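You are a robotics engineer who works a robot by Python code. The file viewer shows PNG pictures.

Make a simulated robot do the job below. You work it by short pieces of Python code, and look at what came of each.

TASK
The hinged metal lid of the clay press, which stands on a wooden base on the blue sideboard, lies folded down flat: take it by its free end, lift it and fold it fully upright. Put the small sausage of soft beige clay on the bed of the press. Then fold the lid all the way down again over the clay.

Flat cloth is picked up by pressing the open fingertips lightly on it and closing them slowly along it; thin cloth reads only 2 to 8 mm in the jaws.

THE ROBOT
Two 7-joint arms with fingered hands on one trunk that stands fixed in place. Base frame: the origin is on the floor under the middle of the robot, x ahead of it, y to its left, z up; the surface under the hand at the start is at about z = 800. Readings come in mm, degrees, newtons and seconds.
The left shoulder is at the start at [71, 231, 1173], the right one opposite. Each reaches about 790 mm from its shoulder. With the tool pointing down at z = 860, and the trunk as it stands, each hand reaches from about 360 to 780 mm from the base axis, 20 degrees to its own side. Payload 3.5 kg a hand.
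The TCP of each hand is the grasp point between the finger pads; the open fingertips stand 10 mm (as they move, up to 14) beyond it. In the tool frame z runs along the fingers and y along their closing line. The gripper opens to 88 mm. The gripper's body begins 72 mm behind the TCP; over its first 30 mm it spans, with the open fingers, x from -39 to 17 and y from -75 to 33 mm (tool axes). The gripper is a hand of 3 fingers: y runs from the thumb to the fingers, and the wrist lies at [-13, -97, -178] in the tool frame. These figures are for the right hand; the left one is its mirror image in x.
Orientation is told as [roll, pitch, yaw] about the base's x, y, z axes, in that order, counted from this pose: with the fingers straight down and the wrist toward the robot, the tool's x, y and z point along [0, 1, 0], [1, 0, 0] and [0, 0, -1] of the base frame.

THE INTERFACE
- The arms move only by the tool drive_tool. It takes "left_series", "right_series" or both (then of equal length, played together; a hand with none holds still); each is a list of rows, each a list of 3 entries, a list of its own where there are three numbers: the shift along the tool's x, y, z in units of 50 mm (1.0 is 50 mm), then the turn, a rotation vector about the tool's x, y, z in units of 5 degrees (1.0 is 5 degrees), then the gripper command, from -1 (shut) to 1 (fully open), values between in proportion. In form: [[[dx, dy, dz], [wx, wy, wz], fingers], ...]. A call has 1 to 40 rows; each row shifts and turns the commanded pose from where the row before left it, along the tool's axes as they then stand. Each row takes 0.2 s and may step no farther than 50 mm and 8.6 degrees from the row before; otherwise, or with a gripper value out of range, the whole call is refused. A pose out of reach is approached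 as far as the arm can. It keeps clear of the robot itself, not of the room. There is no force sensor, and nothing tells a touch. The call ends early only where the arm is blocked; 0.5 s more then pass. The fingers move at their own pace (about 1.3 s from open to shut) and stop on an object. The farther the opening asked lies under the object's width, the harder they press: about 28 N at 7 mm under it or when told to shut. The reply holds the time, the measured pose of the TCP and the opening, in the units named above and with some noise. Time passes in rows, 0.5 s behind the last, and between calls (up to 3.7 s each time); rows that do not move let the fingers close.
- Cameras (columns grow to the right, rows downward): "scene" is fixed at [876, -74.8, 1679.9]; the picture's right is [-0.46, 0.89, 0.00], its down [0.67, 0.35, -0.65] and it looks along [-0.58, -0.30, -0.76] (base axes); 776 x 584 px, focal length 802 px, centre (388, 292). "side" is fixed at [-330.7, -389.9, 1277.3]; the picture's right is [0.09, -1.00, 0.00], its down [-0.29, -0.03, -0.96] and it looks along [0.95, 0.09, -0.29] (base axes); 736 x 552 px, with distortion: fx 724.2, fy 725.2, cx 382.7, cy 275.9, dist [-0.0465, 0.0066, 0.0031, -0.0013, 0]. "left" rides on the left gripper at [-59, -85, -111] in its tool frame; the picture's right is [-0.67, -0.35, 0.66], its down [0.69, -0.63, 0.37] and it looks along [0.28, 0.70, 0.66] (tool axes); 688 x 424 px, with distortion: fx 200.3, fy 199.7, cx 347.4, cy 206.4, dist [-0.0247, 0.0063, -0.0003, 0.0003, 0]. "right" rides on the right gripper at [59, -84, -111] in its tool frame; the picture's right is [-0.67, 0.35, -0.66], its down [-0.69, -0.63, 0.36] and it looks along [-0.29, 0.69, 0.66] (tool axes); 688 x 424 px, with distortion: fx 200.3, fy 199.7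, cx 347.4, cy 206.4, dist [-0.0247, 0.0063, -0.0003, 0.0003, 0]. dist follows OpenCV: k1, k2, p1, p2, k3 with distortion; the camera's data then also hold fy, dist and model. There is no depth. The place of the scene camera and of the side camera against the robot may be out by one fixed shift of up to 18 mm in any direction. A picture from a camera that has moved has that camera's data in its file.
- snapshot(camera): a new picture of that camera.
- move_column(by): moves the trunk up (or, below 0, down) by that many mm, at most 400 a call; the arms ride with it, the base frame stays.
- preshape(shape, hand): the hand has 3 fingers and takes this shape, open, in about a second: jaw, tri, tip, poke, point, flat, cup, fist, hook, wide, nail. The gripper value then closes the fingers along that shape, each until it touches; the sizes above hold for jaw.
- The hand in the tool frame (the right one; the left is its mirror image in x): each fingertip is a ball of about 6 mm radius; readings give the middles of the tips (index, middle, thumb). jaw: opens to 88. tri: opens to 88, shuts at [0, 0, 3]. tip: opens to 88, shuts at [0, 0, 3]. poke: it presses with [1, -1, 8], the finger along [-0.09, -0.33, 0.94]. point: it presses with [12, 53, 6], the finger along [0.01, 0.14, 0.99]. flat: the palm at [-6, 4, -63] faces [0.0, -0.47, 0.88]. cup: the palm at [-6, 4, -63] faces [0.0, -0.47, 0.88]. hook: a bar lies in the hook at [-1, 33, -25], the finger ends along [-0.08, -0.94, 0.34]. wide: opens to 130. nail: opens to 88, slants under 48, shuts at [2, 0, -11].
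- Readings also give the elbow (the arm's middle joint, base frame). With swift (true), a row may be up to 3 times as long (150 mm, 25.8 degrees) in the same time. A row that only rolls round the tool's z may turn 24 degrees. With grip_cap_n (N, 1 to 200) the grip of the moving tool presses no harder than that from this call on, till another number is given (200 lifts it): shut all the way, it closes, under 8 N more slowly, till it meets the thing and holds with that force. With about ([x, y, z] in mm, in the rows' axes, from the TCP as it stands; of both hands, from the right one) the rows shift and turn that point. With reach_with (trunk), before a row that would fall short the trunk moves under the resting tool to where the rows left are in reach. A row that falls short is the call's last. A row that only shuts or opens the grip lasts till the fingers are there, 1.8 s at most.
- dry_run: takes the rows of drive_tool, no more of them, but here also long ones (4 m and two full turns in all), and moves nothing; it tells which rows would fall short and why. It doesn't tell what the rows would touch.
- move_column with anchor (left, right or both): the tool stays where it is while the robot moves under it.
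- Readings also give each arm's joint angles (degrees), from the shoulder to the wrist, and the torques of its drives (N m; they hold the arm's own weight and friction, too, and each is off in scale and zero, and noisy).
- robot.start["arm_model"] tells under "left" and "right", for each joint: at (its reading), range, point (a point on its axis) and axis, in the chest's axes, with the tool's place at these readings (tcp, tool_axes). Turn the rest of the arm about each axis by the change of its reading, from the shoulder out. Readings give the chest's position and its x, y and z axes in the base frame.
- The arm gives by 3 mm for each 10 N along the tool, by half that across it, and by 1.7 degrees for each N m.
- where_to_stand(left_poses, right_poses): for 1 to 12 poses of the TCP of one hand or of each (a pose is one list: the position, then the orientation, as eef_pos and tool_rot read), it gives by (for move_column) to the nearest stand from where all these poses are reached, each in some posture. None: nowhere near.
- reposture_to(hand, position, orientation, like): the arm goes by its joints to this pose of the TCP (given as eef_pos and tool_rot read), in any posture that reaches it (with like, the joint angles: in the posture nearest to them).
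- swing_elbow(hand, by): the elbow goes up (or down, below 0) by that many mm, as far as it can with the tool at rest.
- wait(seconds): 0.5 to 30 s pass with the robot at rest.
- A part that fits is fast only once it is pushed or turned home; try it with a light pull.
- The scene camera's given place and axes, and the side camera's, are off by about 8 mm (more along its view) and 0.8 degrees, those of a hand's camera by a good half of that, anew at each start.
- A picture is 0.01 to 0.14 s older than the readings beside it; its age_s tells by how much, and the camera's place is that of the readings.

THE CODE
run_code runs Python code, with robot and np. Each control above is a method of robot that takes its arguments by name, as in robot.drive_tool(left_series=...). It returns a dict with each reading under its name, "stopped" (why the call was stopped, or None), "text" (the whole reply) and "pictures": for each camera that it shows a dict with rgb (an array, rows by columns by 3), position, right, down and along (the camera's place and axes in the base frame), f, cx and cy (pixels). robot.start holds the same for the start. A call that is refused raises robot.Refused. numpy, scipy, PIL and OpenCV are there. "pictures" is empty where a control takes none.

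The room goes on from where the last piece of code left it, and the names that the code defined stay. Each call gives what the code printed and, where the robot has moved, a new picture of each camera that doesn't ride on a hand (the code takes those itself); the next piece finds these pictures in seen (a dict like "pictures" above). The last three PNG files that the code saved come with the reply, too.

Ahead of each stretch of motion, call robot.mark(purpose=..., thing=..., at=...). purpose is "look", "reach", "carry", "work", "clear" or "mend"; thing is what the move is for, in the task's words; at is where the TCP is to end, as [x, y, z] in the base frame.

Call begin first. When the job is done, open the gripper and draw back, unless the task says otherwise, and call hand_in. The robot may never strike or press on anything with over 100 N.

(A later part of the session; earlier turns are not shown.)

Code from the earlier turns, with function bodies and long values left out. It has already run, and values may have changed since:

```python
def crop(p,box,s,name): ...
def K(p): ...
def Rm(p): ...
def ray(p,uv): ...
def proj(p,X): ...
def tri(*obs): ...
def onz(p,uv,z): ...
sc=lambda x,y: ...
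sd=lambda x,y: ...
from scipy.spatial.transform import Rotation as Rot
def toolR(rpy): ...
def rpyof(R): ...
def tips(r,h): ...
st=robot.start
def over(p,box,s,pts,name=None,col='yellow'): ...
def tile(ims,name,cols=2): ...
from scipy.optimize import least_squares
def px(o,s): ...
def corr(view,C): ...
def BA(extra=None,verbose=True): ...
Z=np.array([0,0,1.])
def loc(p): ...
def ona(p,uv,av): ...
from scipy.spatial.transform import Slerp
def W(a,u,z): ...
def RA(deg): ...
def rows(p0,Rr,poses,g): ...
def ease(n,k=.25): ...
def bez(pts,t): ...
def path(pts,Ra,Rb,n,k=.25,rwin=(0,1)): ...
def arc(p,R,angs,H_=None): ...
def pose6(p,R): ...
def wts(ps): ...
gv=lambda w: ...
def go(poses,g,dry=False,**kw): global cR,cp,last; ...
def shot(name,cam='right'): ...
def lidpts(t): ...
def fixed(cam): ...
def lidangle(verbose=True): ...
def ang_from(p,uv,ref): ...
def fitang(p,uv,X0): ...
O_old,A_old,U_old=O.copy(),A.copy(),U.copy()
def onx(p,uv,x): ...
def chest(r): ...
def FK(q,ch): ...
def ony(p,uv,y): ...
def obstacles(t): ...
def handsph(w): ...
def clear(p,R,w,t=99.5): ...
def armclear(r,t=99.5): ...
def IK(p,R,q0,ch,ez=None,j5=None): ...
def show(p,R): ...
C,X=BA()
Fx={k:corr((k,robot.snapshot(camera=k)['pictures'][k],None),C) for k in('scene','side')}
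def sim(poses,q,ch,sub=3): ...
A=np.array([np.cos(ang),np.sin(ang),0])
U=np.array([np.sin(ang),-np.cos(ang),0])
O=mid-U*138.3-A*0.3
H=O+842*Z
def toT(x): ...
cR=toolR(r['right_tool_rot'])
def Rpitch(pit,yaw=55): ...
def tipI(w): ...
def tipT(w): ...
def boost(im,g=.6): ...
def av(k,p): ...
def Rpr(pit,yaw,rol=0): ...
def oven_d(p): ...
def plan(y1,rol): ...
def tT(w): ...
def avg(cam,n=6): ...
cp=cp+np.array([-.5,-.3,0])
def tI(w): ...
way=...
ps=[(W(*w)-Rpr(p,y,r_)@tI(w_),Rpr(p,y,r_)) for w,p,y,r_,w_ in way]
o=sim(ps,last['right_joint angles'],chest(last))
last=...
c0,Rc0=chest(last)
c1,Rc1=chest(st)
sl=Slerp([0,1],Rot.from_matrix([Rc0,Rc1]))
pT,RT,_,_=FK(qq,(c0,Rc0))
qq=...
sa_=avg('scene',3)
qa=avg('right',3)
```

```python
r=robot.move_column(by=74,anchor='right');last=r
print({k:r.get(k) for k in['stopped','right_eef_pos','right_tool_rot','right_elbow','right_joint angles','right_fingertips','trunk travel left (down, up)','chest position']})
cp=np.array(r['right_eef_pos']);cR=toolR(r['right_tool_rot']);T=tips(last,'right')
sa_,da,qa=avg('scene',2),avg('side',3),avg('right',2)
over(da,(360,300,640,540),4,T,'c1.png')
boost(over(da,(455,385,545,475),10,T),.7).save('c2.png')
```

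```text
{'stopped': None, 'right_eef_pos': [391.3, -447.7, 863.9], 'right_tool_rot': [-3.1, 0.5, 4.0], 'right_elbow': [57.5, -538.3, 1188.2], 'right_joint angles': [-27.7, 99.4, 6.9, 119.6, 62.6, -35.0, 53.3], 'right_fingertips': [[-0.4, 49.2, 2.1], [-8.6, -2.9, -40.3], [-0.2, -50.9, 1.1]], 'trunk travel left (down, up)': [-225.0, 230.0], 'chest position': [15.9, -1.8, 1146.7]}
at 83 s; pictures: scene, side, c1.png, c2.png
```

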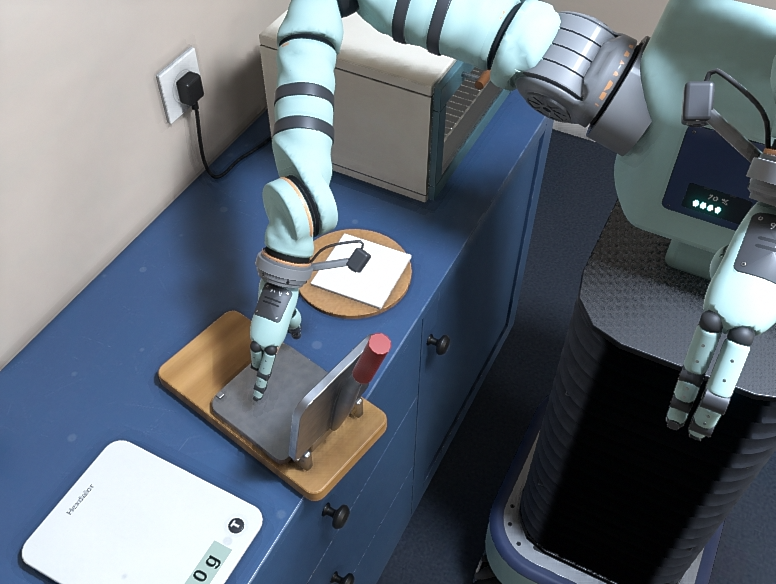

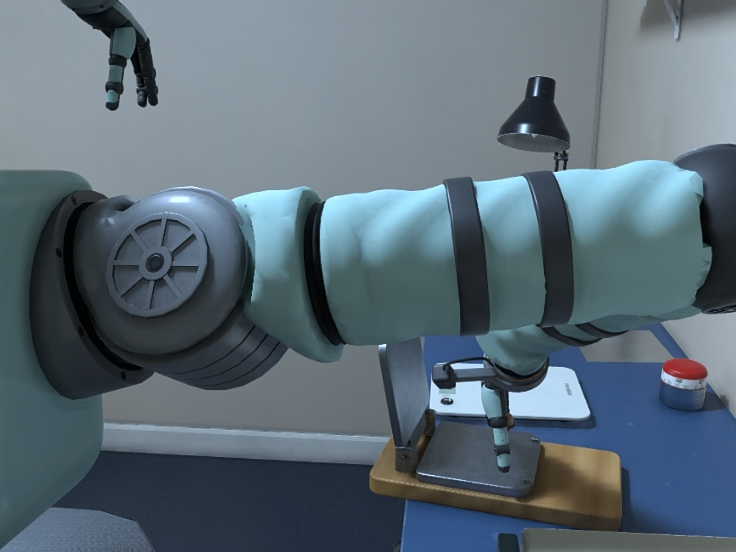

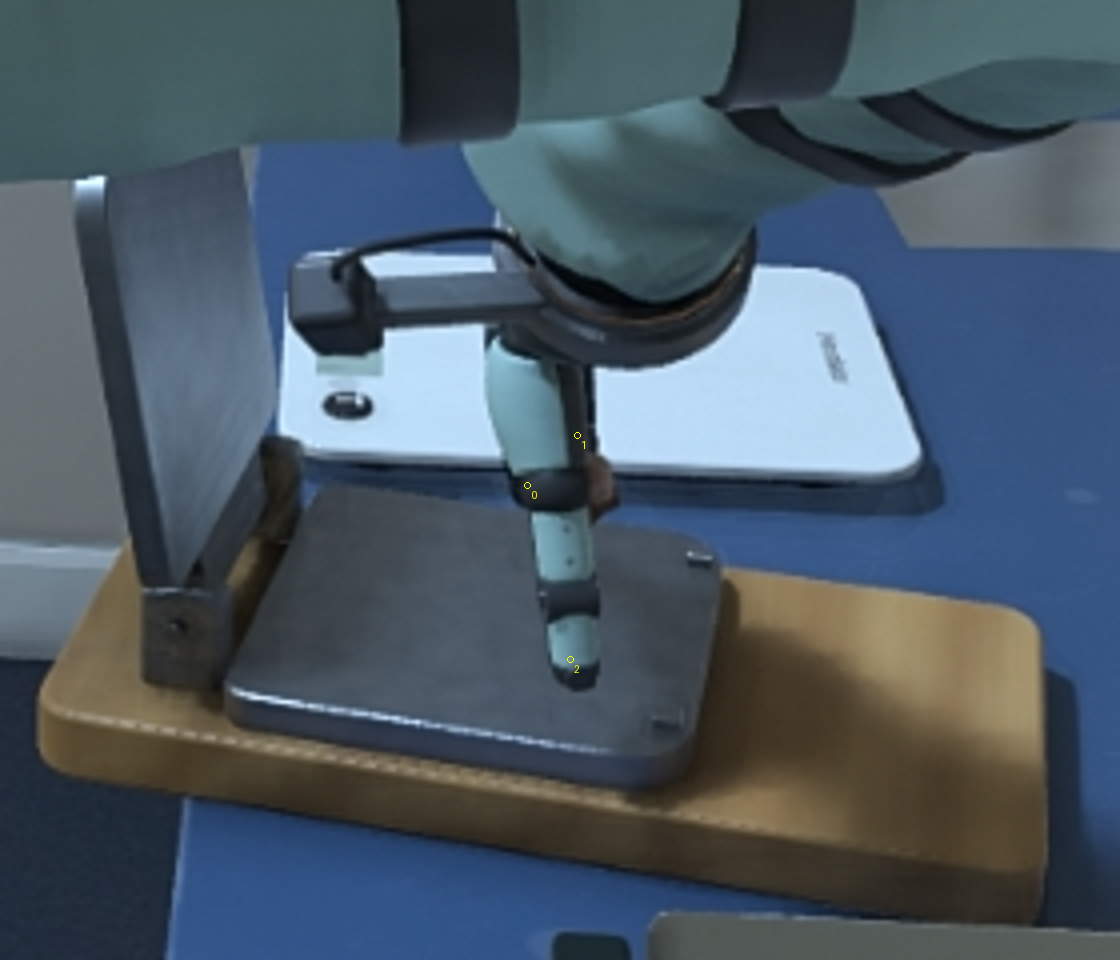

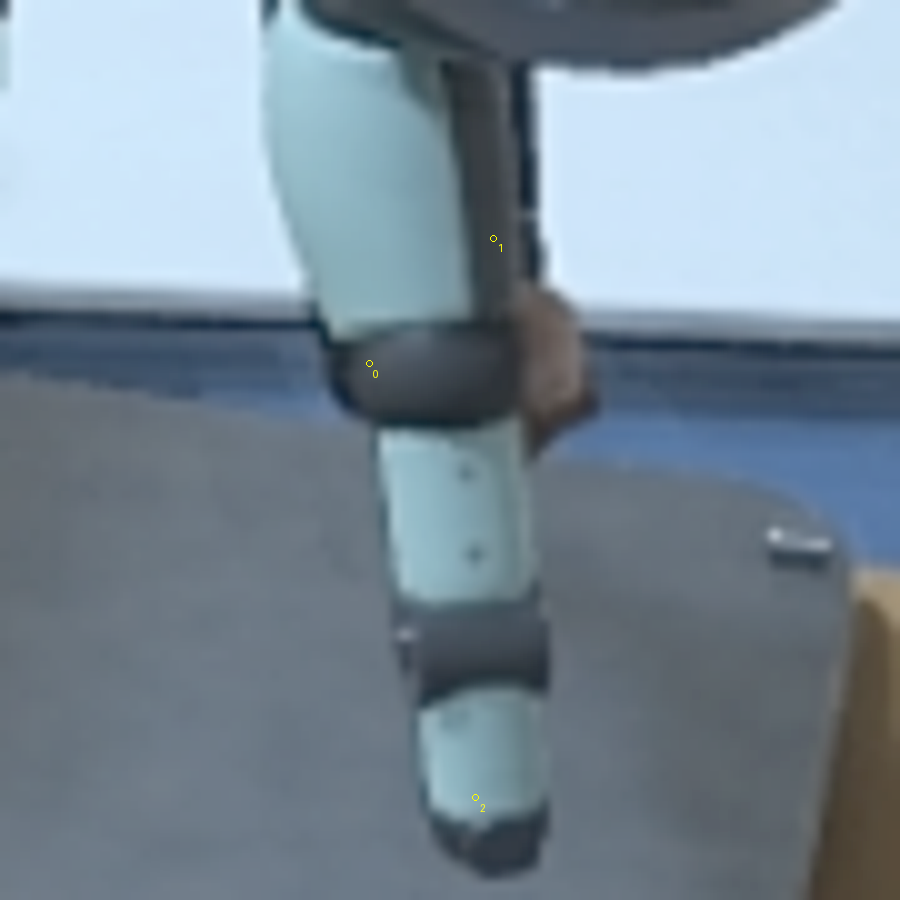

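```python
a=px((150,295),4);b=px((360,300),4)
sf=tri((sa_,a(283,401)),(da,b(699,555)));sn=onz(da,b(668,717),835.7);ht=onz(sa_,a(920,195),1073);pin=onz(da,b(178,626),843)
print(sf,sn,ht,pin,np.degrees(np.arctan2(*(sf[0]-sn)[[1,0]])))
def fitpress(items,x0):
    def f(x):
        an=np.radians(x[2]);A_=np.array([np.cos(an),np.sin(an),0]);U_=np.array([np.sin(an),-np.cos(an),0]);r=[]
        for l,p,uv in items: r+=list(proj(p,np.array([x[0],x[1],0])+A_*l[0]+U_*l[1]+Z*l[2])[0]-uv)
        return r
    s=least_squares(f,x0);print(s.x.round(1),s.fun.round(1));return s.x
def setpress(x):
    global O,A,U,H
    an=np.radians(x[2]);A=np.array([np.cos(an),np.sin(an),0]);U=np.array([np.sin(an),-np.cos(an),0]);O=np.array([x[0],x[1],0]);H=O+842*Z
x=fitpress([((46.6,138.3,835.8),sa_,a(283,401)),((46.6,138.3,835.8),da,b(699,555)),((-46,138.3,835.8),da,b(668,717)),((-53,-.3,842.7),da,b(178,626)),((-2,-78.3,1073),sa_,a(920,195))],[434,-355,-12])
setpress(x);print('base centre shift',W(0,105,0)-(O_old+105*U_old))
r=robot.preshape(shape='jaw',hand='right');last=r;print(r['right_eef_pos'],r['right_fingertips'],r['right_opening'])
T=tips(last,'right');print([loc(t) for t in T])
q=shot('r32');F=lidangle()
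tile([over(q,(320,180,400,260),8,T),over(F['scene'],(225,360,295,430),9,T),over(F['side'],(460,400,540,480),8,T)],'c3.png')
```

```text
(array([ 448.7, -497.6,  835.8]), [0.5, 0.5]) [ 358.7 -480.6  835.7] [ 445. -277. 1073.] [ 381.5 -343.8  843. ] -10.696510735778114
[ 431.3 -353.9  -11.5] [-1.4 -0.1  0.4  0.  -0.4  0.  -0.9  1.2  0.2  0.1]
base centre shift [-3.99021571 23.53481256  0.        ]
[390.9, -447.6, 864.3] [[5.2, 50.0, 2.2], [-9.2, 43.2, 4.0], [-0.2, -50.9, 1.1]] 78.5
[array([ 25.9,  81.6, 861.5]), array([ 23.3,  97.4, 860.5]), array([-69.8, 113.8, 863.6])]
at 86 s; pictures: scene, side, c3.png
```

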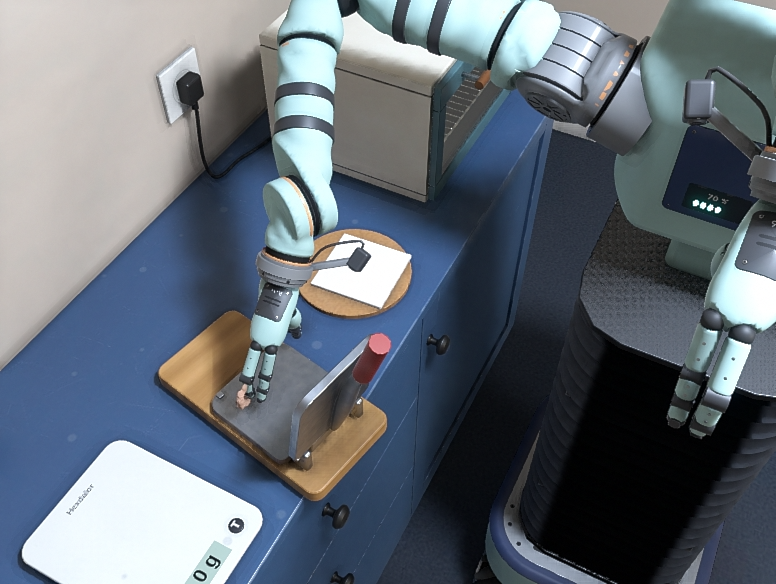

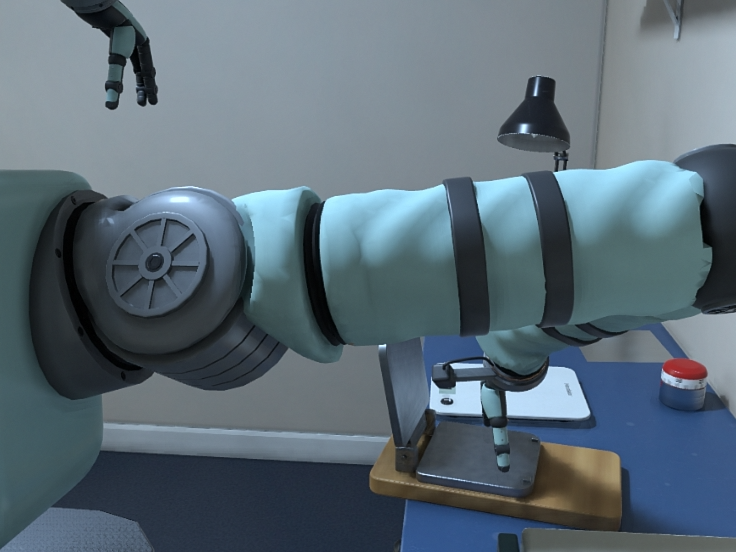

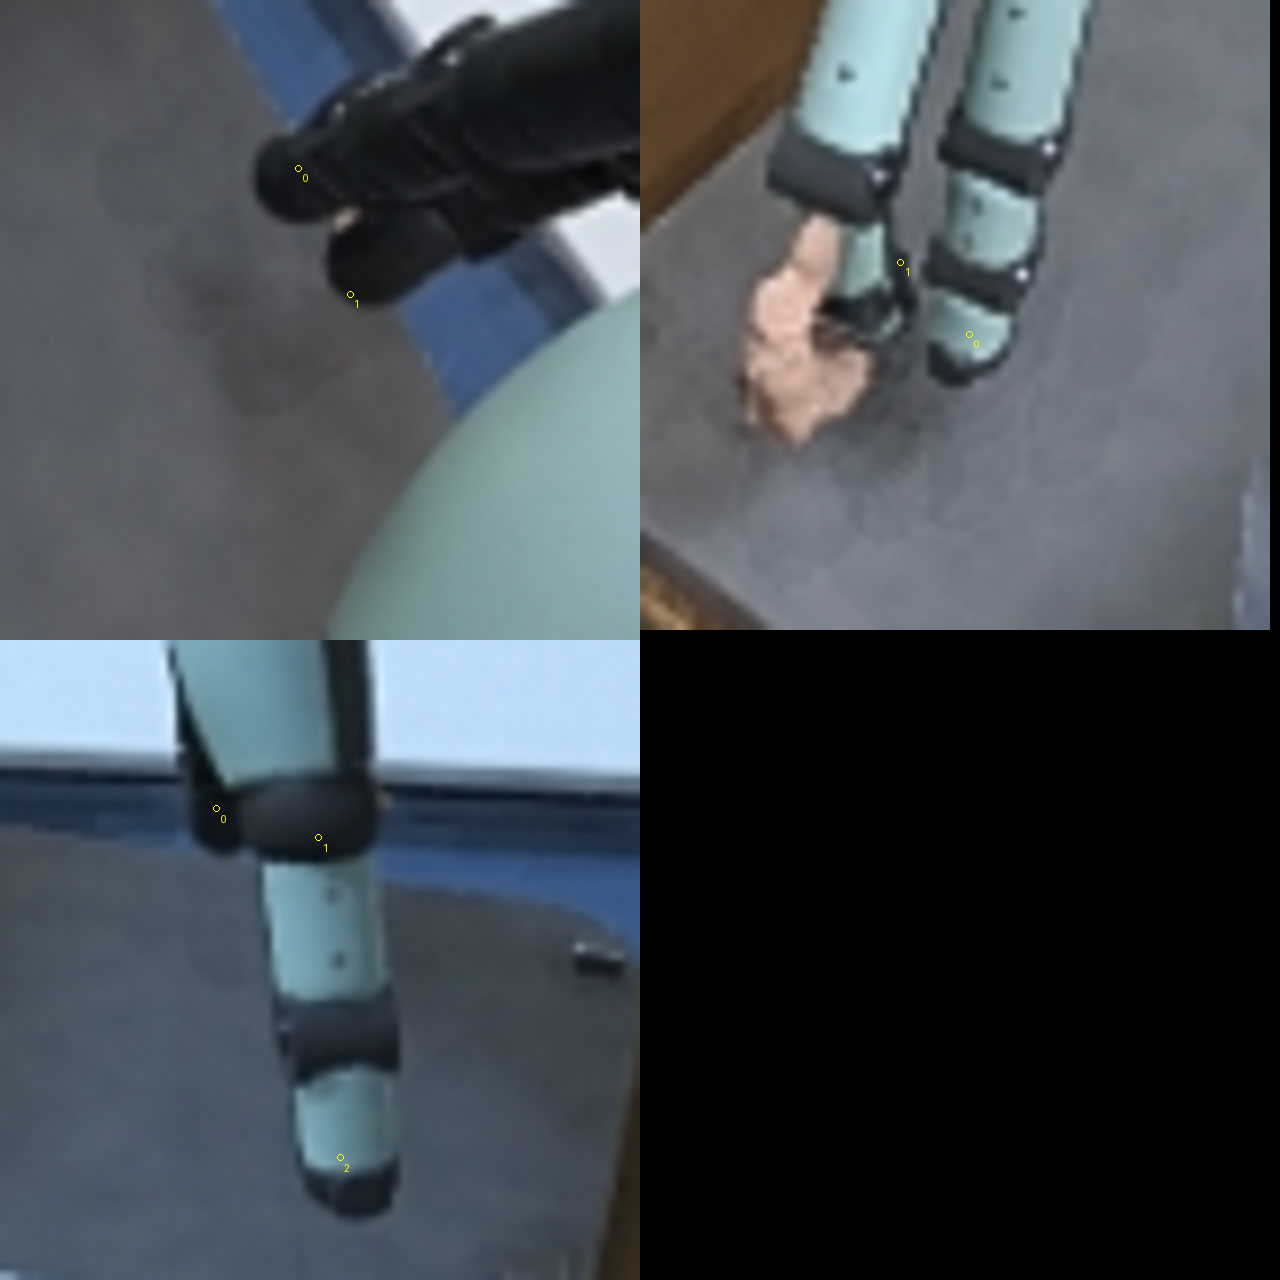

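```python
sa_,da,qa=avg('scene',4),avg('side',3),avg('right',3)
tile([boost(over(sa_,(220,370,280,425),14,T),.8),boost(over(qa,(340,190,400,235),14,T),.6),boost(over(da,(475,400,525,440),16,T),.6)],'c1.png')
for n,uv in[('thick',(246,401)),('apex',(242,407)),('m2',(241,394)),('thin',(244.5,385))]:
    print(n,[loc(onz(sa_,uv,z)).tolist() for z in(837,850,865)])
```

```text
thick [[32.5, 104.9, 837.0], [37.5, 97.7, 850.0], [43.1, 89.3, 865.0]]
apex [[41.7, 102.5, 837.0], [46.5, 95.4, 850.0], [51.9, 87.0, 865.0]]
m2 [[29.2, 117.0, 837.0], [34.2, 109.6, 850.0], [39.9, 101.0, 865.0]]
thin [[17.1, 123.2, 837.0], [22.2, 115.7, 850.0], [28.1, 107.0, 865.0]]
at 94 s; pictures: c1.png
```

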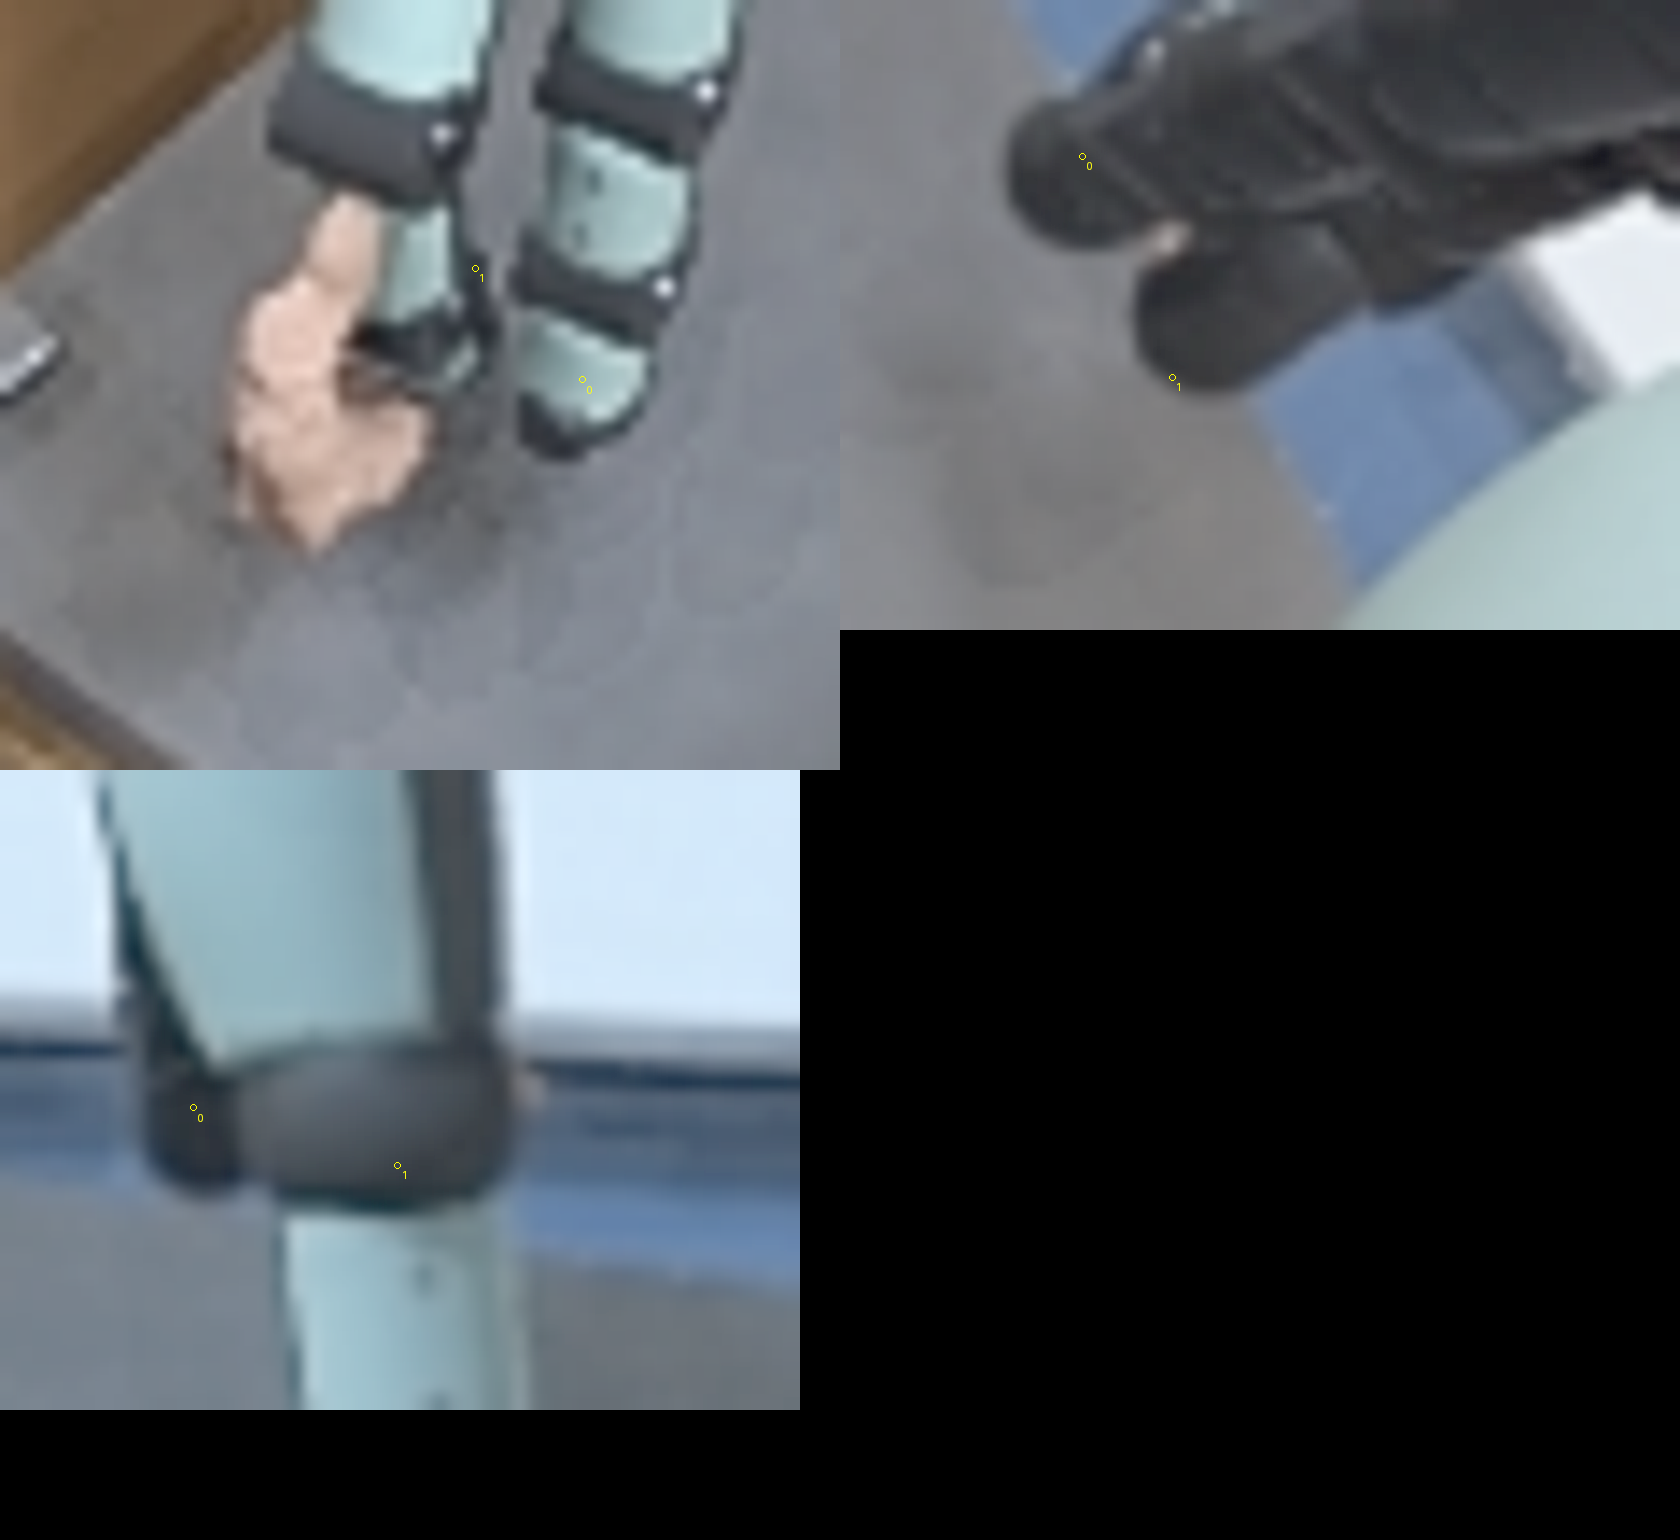

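```python
def tM(w): return np.array([-9.2,w/2+6,3.5])
for yw in(45,60,75):
    R=Rpr(0,yw,0);p=W(0,85,864)-R@tM(30)
    ps=path([cp,p],cR,R,12,k=.2)
    o=sim(ps,last['right_joint angles'],chest(last));print(yw,o[-1][0].round(),o[-1][1].round(),min(clear(*p_,40)[0] for p_ in ps))
    go(ps,gv(30),dry=True)
```

```text
45 [-64. 115.  35. 101. 163. -31. -70.] [ 108. -520. 1236.] 53
every row is in reach
right fingertips at the last pose, as now bent (base frame): [[424.0, -408.0, 866.0], [434.0, -418.0, 865.0], [356.0, -483.0, 866.0]]
60 [-64. 115.  37.  99. 163. -42. -75.] [ 111. -519. 1238.] 56
every row is in reach
right fingertips at the last pose, as now bent (base frame): [[416.0, -406.0, 866.0], [428.0, -413.0, 865.0], [370.0, -496.0, 866.0]]
75 [-63. 117.  37.  98. 163. -51. -82.] [ 119. -516. 1241.] 58
every row is in reach
right fingertips at the last pose, as now bent (base frame): [[407.0, -406.0, 865.0], [421.0, -410.0, 864.0], [386.0, -505.0, 866.0]]
at 98 s; pictures: scene, side
```

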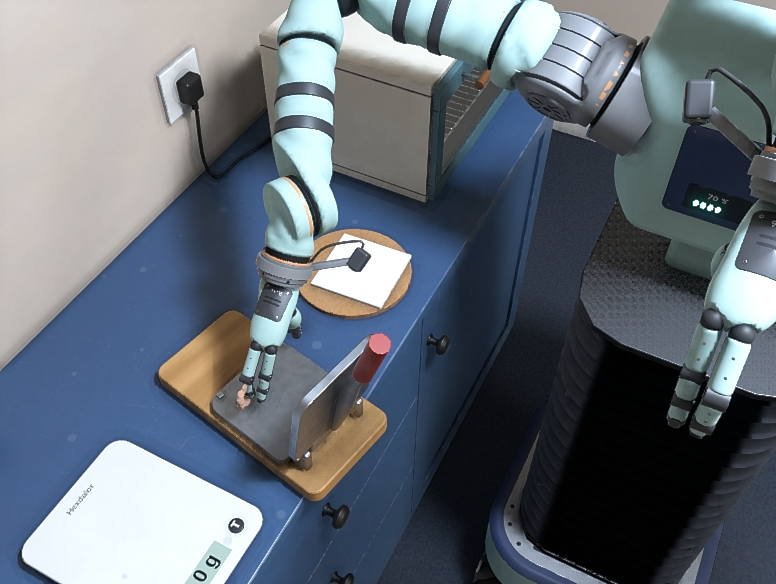

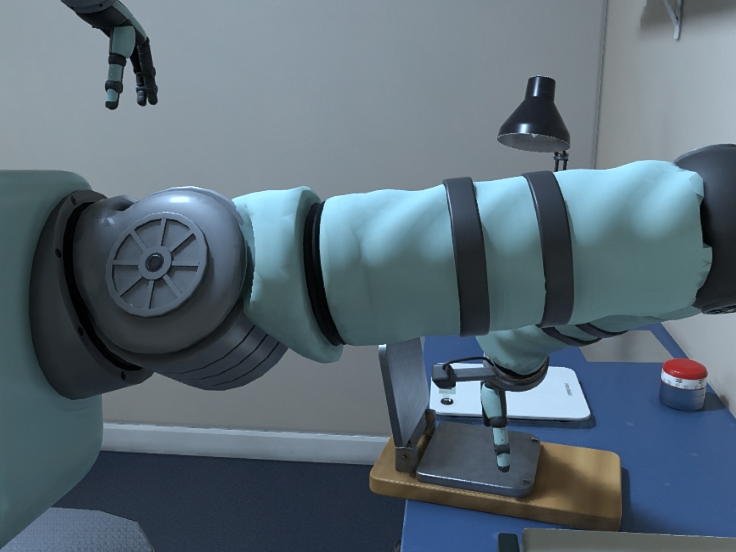

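```python
R=Rpr(0,55,0);p=W(0,88,865)-R@tM(34)
ps=path([cp,p],cR,R,10,k=.2)
r=go(ps,gv(34),dry=True)
if 'every row' in r['text']:
    robot.mark(purpose='mend',thing='small sausage of soft beige clay',at=p.round().tolist())
    go(ps,[gv(w) for w in np.linspace(84,34,10)]);T=tips(last,'right');print([loc(t) for t in T])
    sa_,da,qa=avg('scene',2),avg('side',2),avg('right',2)
    tile([boost(over(sa_,(240,360,305,425),11,T),.8),boost(over(qa,(310,190,390,260),9,T),.7),boost(over(da,(455,405,535,470),10,T),.7)],'c2.png')
```

```text
every row is in reach
right fingertips at the last pose, as now bent (base frame): [[417.0, -411.0, 866.0], [428.0, -419.0, 865.0], [363.0, -497.0, 867.0]]
stopped None t 102.8 pos [389.8, -452.4, 867.5] err [-3.2  1.3 -1. ] [ -1.   -0.6 -13.8] open 44.4
  right_joint angles [-60.7, 113.9, 30.2, 101.7, 164.2, -27.6, -71.1]
  right_joint torques [5.05, 2.94, 4.21, -1.04, 0.14, 0.17, 0.06]
  right_elbow [103.6, -521.8, 1235.3]
  right_fingertips [[5.4, 27.2, 2.7], [-8.3, 28.5, 3.5], [-0.2, -28.0, 2.1]]
  chest position [14.8, -2.5, 1147.1]
[array([ -8.8,  80. , 864.6]), array([  2.9,  87.2, 864. ]), array([-37.7, 127.3, 865.6])]
at 103 s; pictures: scene, side, c2.png
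```

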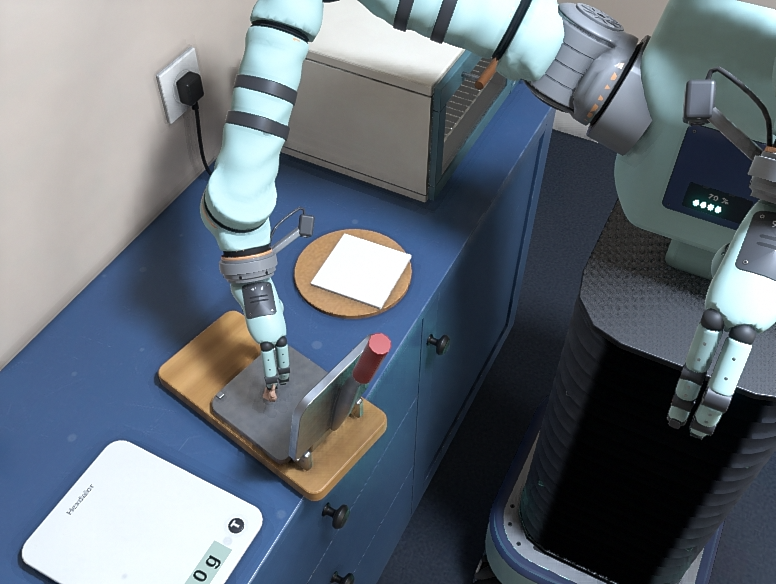

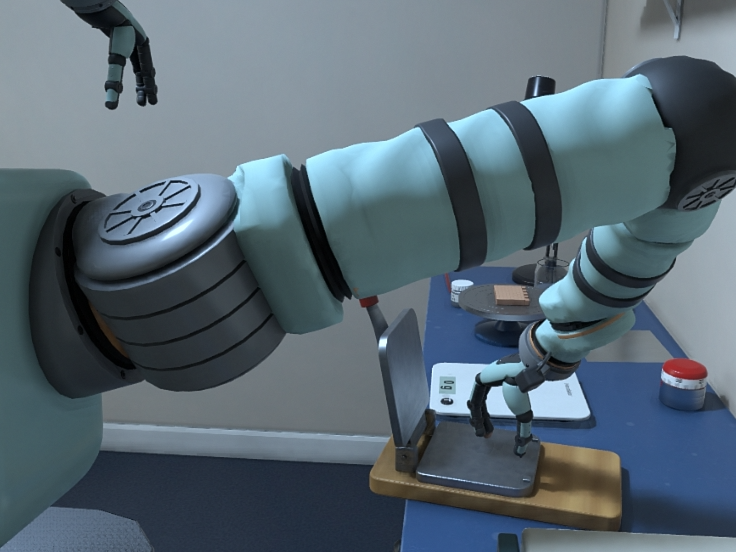

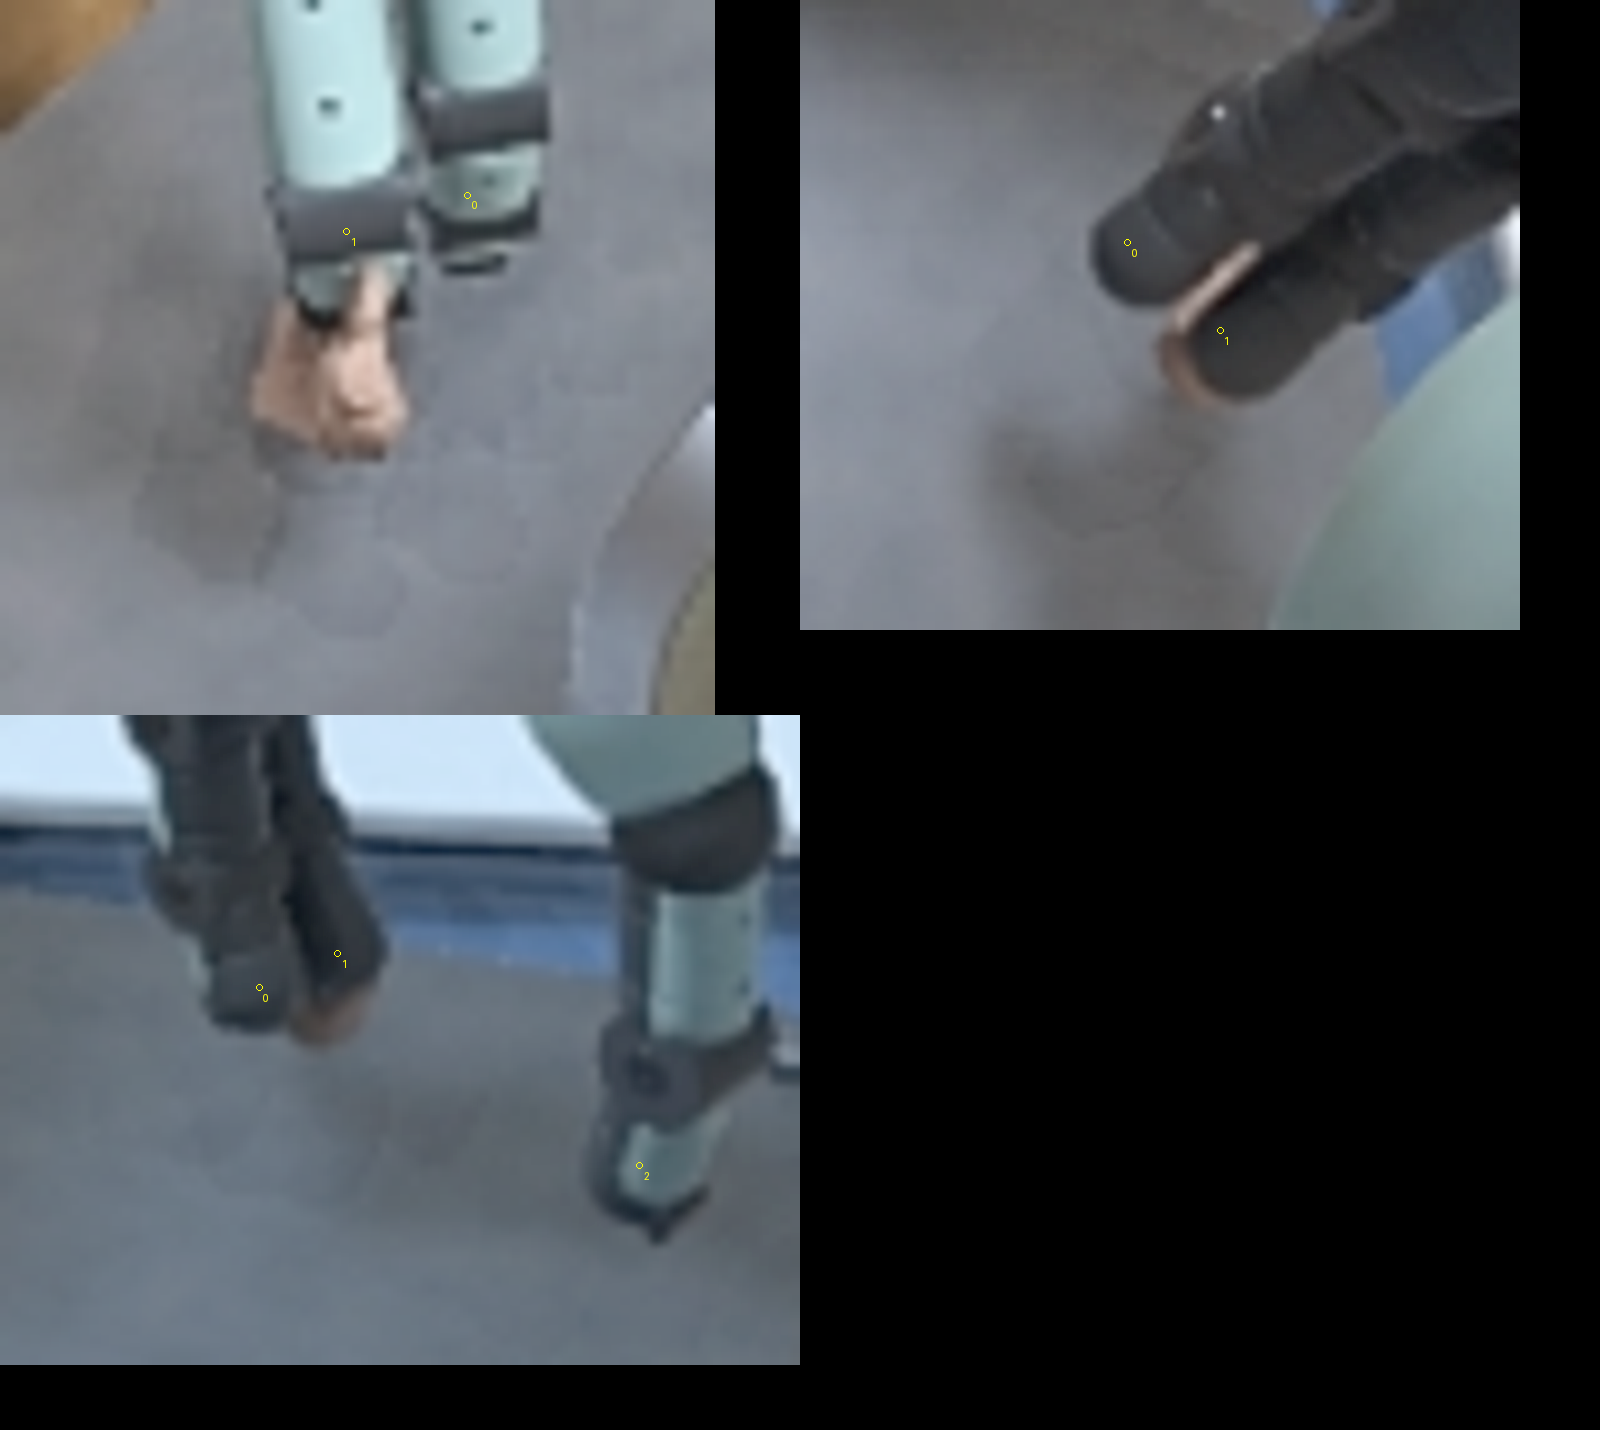

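```python
print(last['text'][-700:])
cp=np.array(last['right_eef_pos']);cR=toolR(last['right_tool_rot'])
r=robot.dry_run(right_series=[[[0,0,0],[0,0,0],0.]]);print(r['text']);print(tips(last,'right').round(1))
def nailM(w): return np.array([-9.2,w/2+6,11.5])
for yw in(0,-10):
  for pit in(50,60):
    R=Rpr(pit,yw,0);p=W(-30,85,866)-R@nailM(24)
    N0=cp+cR@nailM(44)
    sl=Slerp([0,1],Rot.from_matrix([cR,R]));ps=[]
    for s in ease(14,.2):
        Rs=sl(s).as_matrix();ps.append((N0+(W(-30,85,866)-N0)*s+Z*12*np.sin(np.pi*s)-Rs@nailM(44-20*s),Rs))
    o=sim(ps,last['right_joint angles'],chest(last));print(yw,pit,o[-1][0].round(),o[-1][1].round(),[clear(*p_,34)[0] for p_ in ps])
    go(ps,gv(24),dry=True)
```

```text
t_tool_rot: [-1.1, 0.3, 41.2]
right_opening: 44.4
right_shape: jaw
right_fingertips: [[5.4, 27.2, 2.7], [-8.3, 28.5, 3.5], [-0.2, -28.0, 2.1]]
right_joint angles: [-60.7, 113.9, 30.2, 101.7, 164.2, -27.6, -71.1]
right_joint torques: [5.05, 2.94, 4.21, -1.04, 0.14, 0.17, 0.06]
right_elbow: [103.6, -521.8, 1235.3]
right hand out of reach, approached as far as the arm can: row 8 (row 8: joint 1, 5 at its end (1 is at the shoulder); short by 2.0 mm and 5.0 degrees)
right joints allow a turn about the tool's z of: [10.0, 0.0]
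trunk travel left (down, up): [-225.0, 230.0]
chest position: [14.8, -2.5, 1147.1]
chest axes: [[0.9897, 0.0003, -0.1431], [-0.0001, 1.0, 0.0018], [0.1431, -0.0018, 0.9897]]
every row is in reach
right fingertips at the last pose, as now bent (base frame): [[408.0, -430.0, 865.0], [417.0, -440.0, 866.0], [369.0, -471.0, 866.0]]
[[ 406.7 -430.5  864.6]
 [ 416.7 -439.9  864. ]
 [ 368.9 -471.   865.6]]
0 50 [-61. 146.  28.  85. 155. -67.  22.] [ 240. -432. 1265.] [63, 61, 59, 57, 55, 53, 52, 50, 49, 47, 39, 31, 26, 24]
every row is in reach
right fingertips at the last pose, as now bent (base frame): [[398.0, -416.0, 865.0], [398.0, -430.0, 865.0], [362.0, -421.0, 909.0]]
0 60 [-65. 146.  34.  82. 158. -80.  27.] [ 243. -434. 1255.] [63, 61, 59, 56, 54, 52, 50, 49, 48, 43, 33, 23, 18, 16]
right hand would fall short: row 13 (row 13: joint 1, 2 at its end (1 is at the shoulder); short by 2.0 mm and 3.0 degrees; another posture of the arm reaches the last pose; with reach_with the robot looks for a place from which the rows are in reach)
right fingertips at the last pose, as now bent (base frame): [[398.0, -416.0, 863.0], [398.0, -430.0, 863.0], [369.0, -421.0, 912.0]]
-10 50 [-61. 146.  26.  84. 159. -67.  28.] [ 239. -433. 1266.] [63, 62, 59, 57, 56, 54, 53, 53, 52, 47, 40, 32, 28, 27]
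every row is in reach
right fingertips at the last pose, as now bent (base frame): [[400.0, -419.0, 865.0], [398.0, -433.0, 865.0], [363.0, -418.0, 909.0]]
-10 60 [-64. 146.  31.  80. 162. -79.  32.] [ 243. -434. 1256.] [63, 61, 59, 57, 55, 53, 52, 52, 52, 45, 36, 28, 23, 22]
right hand would fall short: row 13 (row 13: joint 1, 2, 5 at its end (1 is at the shoulder); short by 2.0 mm and 3.0 degrees; another posture of the arm reaches the last pose; with reach_with the robot looks for a place from which the rows are in reach)
right fingertips at the last pose, as now bent (base frame): [[400.0, -419.0, 863.0], [398.0, -433.0, 863.0], [371.0, -419.0, 912.0]]
at 103 s; pictures: scene, side
```

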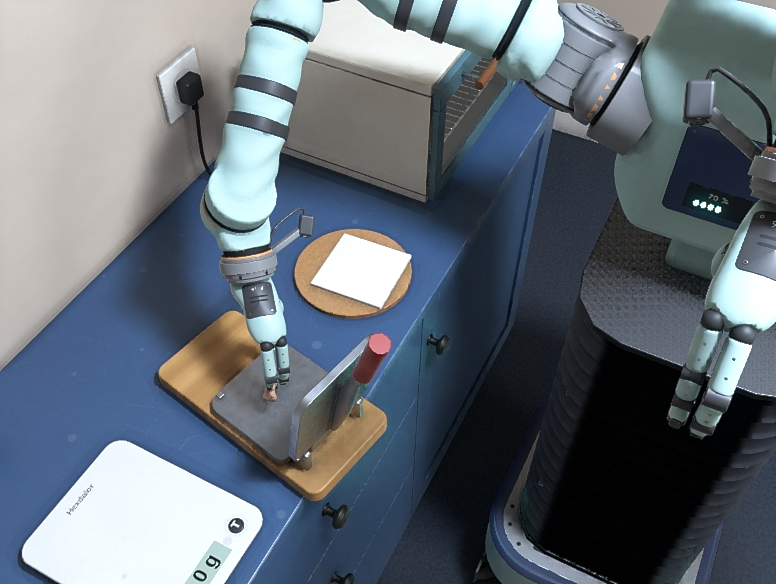

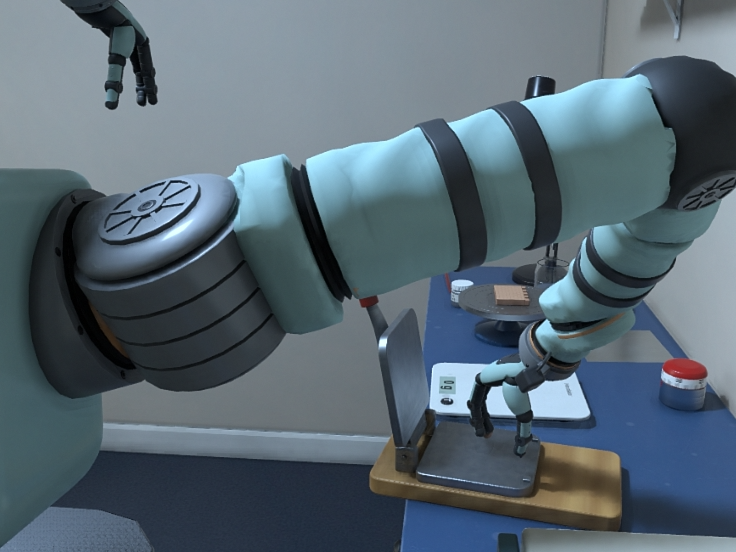

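```python
ch=chest(last);qn=np.array(last['right_joint angles'])
def lin_check(qa_,qb_,w=44):
    res=[]
    for s in np.linspace(0,1,21):
        p,R,pts,_=FK(qa_+(qb_-qa_)*s,ch);n=loc(p+R@nailM(w));res.append([*n,clear(p,R,w)[0],(p+handsph(w)[0]@R.T)[:,2].min()])
    res=np.array(res);return res.min(0).round(),res.max(0).round()
for name,R,n in[('same',Rpr(0,38,0),W(0,92,900)),('lean',Rpr(55,-10,0),W(-30,92,900)),('half',Rpr(25,15,0),W(-15,95,900))]:
    p=n-R@nailM(44)
    for seed in([60,110,-92,100,160,-28,-70],[40,90,-70,95,150,-50,-20],[80,85,-110,90,140,-70,20],[110,80,-135,85,150,-70,25]):
        qq,e_,pts=IK(p,R,np.array(seed,float),ch)
        print(name,qq.round(),round(e_,1),pts[3].round(),*lin_check(qn,qq))
```

```text
same [ 62. 115. -86. 111. 151. -33. -54.] 0.0 [  76. -525. 1246.] [  0.  87. 859.  59. 868.] [  5. 105. 900.  79. 909.]
same [ 47. 115. -71. 110. 154. -32. -56.] 0.0 [  79. -523. 1250.] [  0.  87. 859.  59. 868.] [  4.  99. 900.  74. 909.]
same [  90.  115. -113.  110.  145.  -35.  -50.] 0.0 [  71. -527. 1238.] [  0.  87. 859.  59. 868.] [  9. 118. 900.  92. 909.]
same [ 121.  117. -141.  109.  138.  -38.  -44.] 0.0 [  63. -530. 1224.] [  0.  87. 859.  59. 868.] [ 14. 139. 907. 112. 915.]
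lean [ 107.   87. -123.   91.  146.  -91.   48.] 0.0 [ 214. -489. 1246.] [-51.  52. 835.  24. 842.] [  2. 112. 900.  88. 905.]
lean [  78.   90.  -84.   92.  142. -106.   59.] 0.0 [ 197. -509. 1199.] [-55.  77. 859.  52. 868.] [  2. 104. 900.  83. 905.]
lean [ 100.   88. -114.   91.  144.  -95.   51.] 0.0 [ 209. -496. 1235.] [-51.  60. 843.  33. 850.] [  2. 110. 900.  86. 905.]
lean [ 119.   81. -143.   90.  151.  -82.   40.] 0.0 [ 229. -469. 1275.] [-55.  25. 811.   1. 818.] [  2. 117. 900.  91. 905.]
half [ 73. 108. -83. 114. 115. -64.  25.] 0.0 [ 110. -526. 1233.] [-28.  86. 859.  58. 868.] [  2.  95. 900.  64. 909.]
half [ 51. 107. -60. 114. 116. -66.  25.] 0.0 [ 108. -528. 1227.] [-30.  82. 859.  56. 868.] [  2.  95. 900.  64. 909.]
half [  89.  108. -100.  114.  114.  -63.   24.] 0.0 [ 112. -525. 1238.] [-26.  87. 859.  59. 868.] [  2.  95. 900.  65. 909.]
half [ 117.  107. -130.  113.  113.  -61.   23.] 0.0 [ 115. -522. 1246.] [-21.  87. 859.  59. 868.] [  2. 101. 900.  72. 909.]
at 103 s; pictures: none, as the robot has not moved
```

```python
cp=np.array([389.7,-452.4,868.0])
R=Rpr(3,36,0);p=W(-2,90,895)-R@nailM(44)
ps=path([cp,p],cR,R,4,k=.3)
r=go(ps,gv(44),dry=True)
if 'every row' in r['text']:
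    go(ps,gv(44))
    R=Rpr(28,12,0);p=W(-17,92,895)-R@nailM(44)
    qq,e_,pts=IK(p,R,np.array([73,108,-83,114,115,-64,25.]),chest(last))
    lo_,hi_=lin_check(np.array(last['right_joint angles']),qq);print(qq.round(),e_,lo_,hi_)
    if lo_[2]>875 and lo_[3]>40:
        r=robot.reposture_to(hand='right',position=p.tolist(),orientation=rpyof(R).tolist(),like=qq.tolist());last=r
        print({k:r.get(k) for k in['stopped','t','right_eef_pos','right_tool_rot','right_elbow','right_joint angles']})
        cp,cR=p,R
    T=tips(last,'right');sa_,da,qa=avg('scene',2),avg('side',2),avg('right',2)
    uv=proj(sa_,T[1])[0].astype(int);uv2=proj(da,T[1])[0].astype(int)
    tile([boost(over(sa_,(uv[0]-35,uv[1]-25,uv[0]+30,uv[1]+40),11,T),.8),boost(over(da,(uv2[0]-35,uv2[1]-25,uv2[0]+30,uv2[1]+40),11,T),.7)],'c3.png')
```

```text
every row is in reach
right fingertips at the last pose, as now bent (base frame): [[404.0, -430.0, 904.0], [412.0, -441.0, 904.0], [361.0, -467.0, 907.0]]
stopped None t 104.2 pos [383.6, -449.2, 908.2] err [-0.2  1.1  0.3] [-0.1 -0.2  0.2] open 44.8
  right_joint angles [-53.7, 104.0, 36.9, 107.3, 133.6, -38.8, -32.3]
  right_joint torques [3.83, 3.38, 5.26, -1.21, 0.21, 0.22, 0.01]
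  right_elbow [59.6, -533.2, 1219.4]
  right_fingertips [[4.5, 28.0, 3.5], [-9.5, 27.9, 3.6], [0.2, -30.0, 2.7]]
  chest position [14.9, -2.3, 1147.1]
[ 74. 105. -83. 113. 115. -68.  31.] 4.908846808611908e-06 [-19.  73. 875.  43. 884.] [ -4.  92. 898.  65. 908.]
at 104 s; pictures: scene, side, c3.png
```

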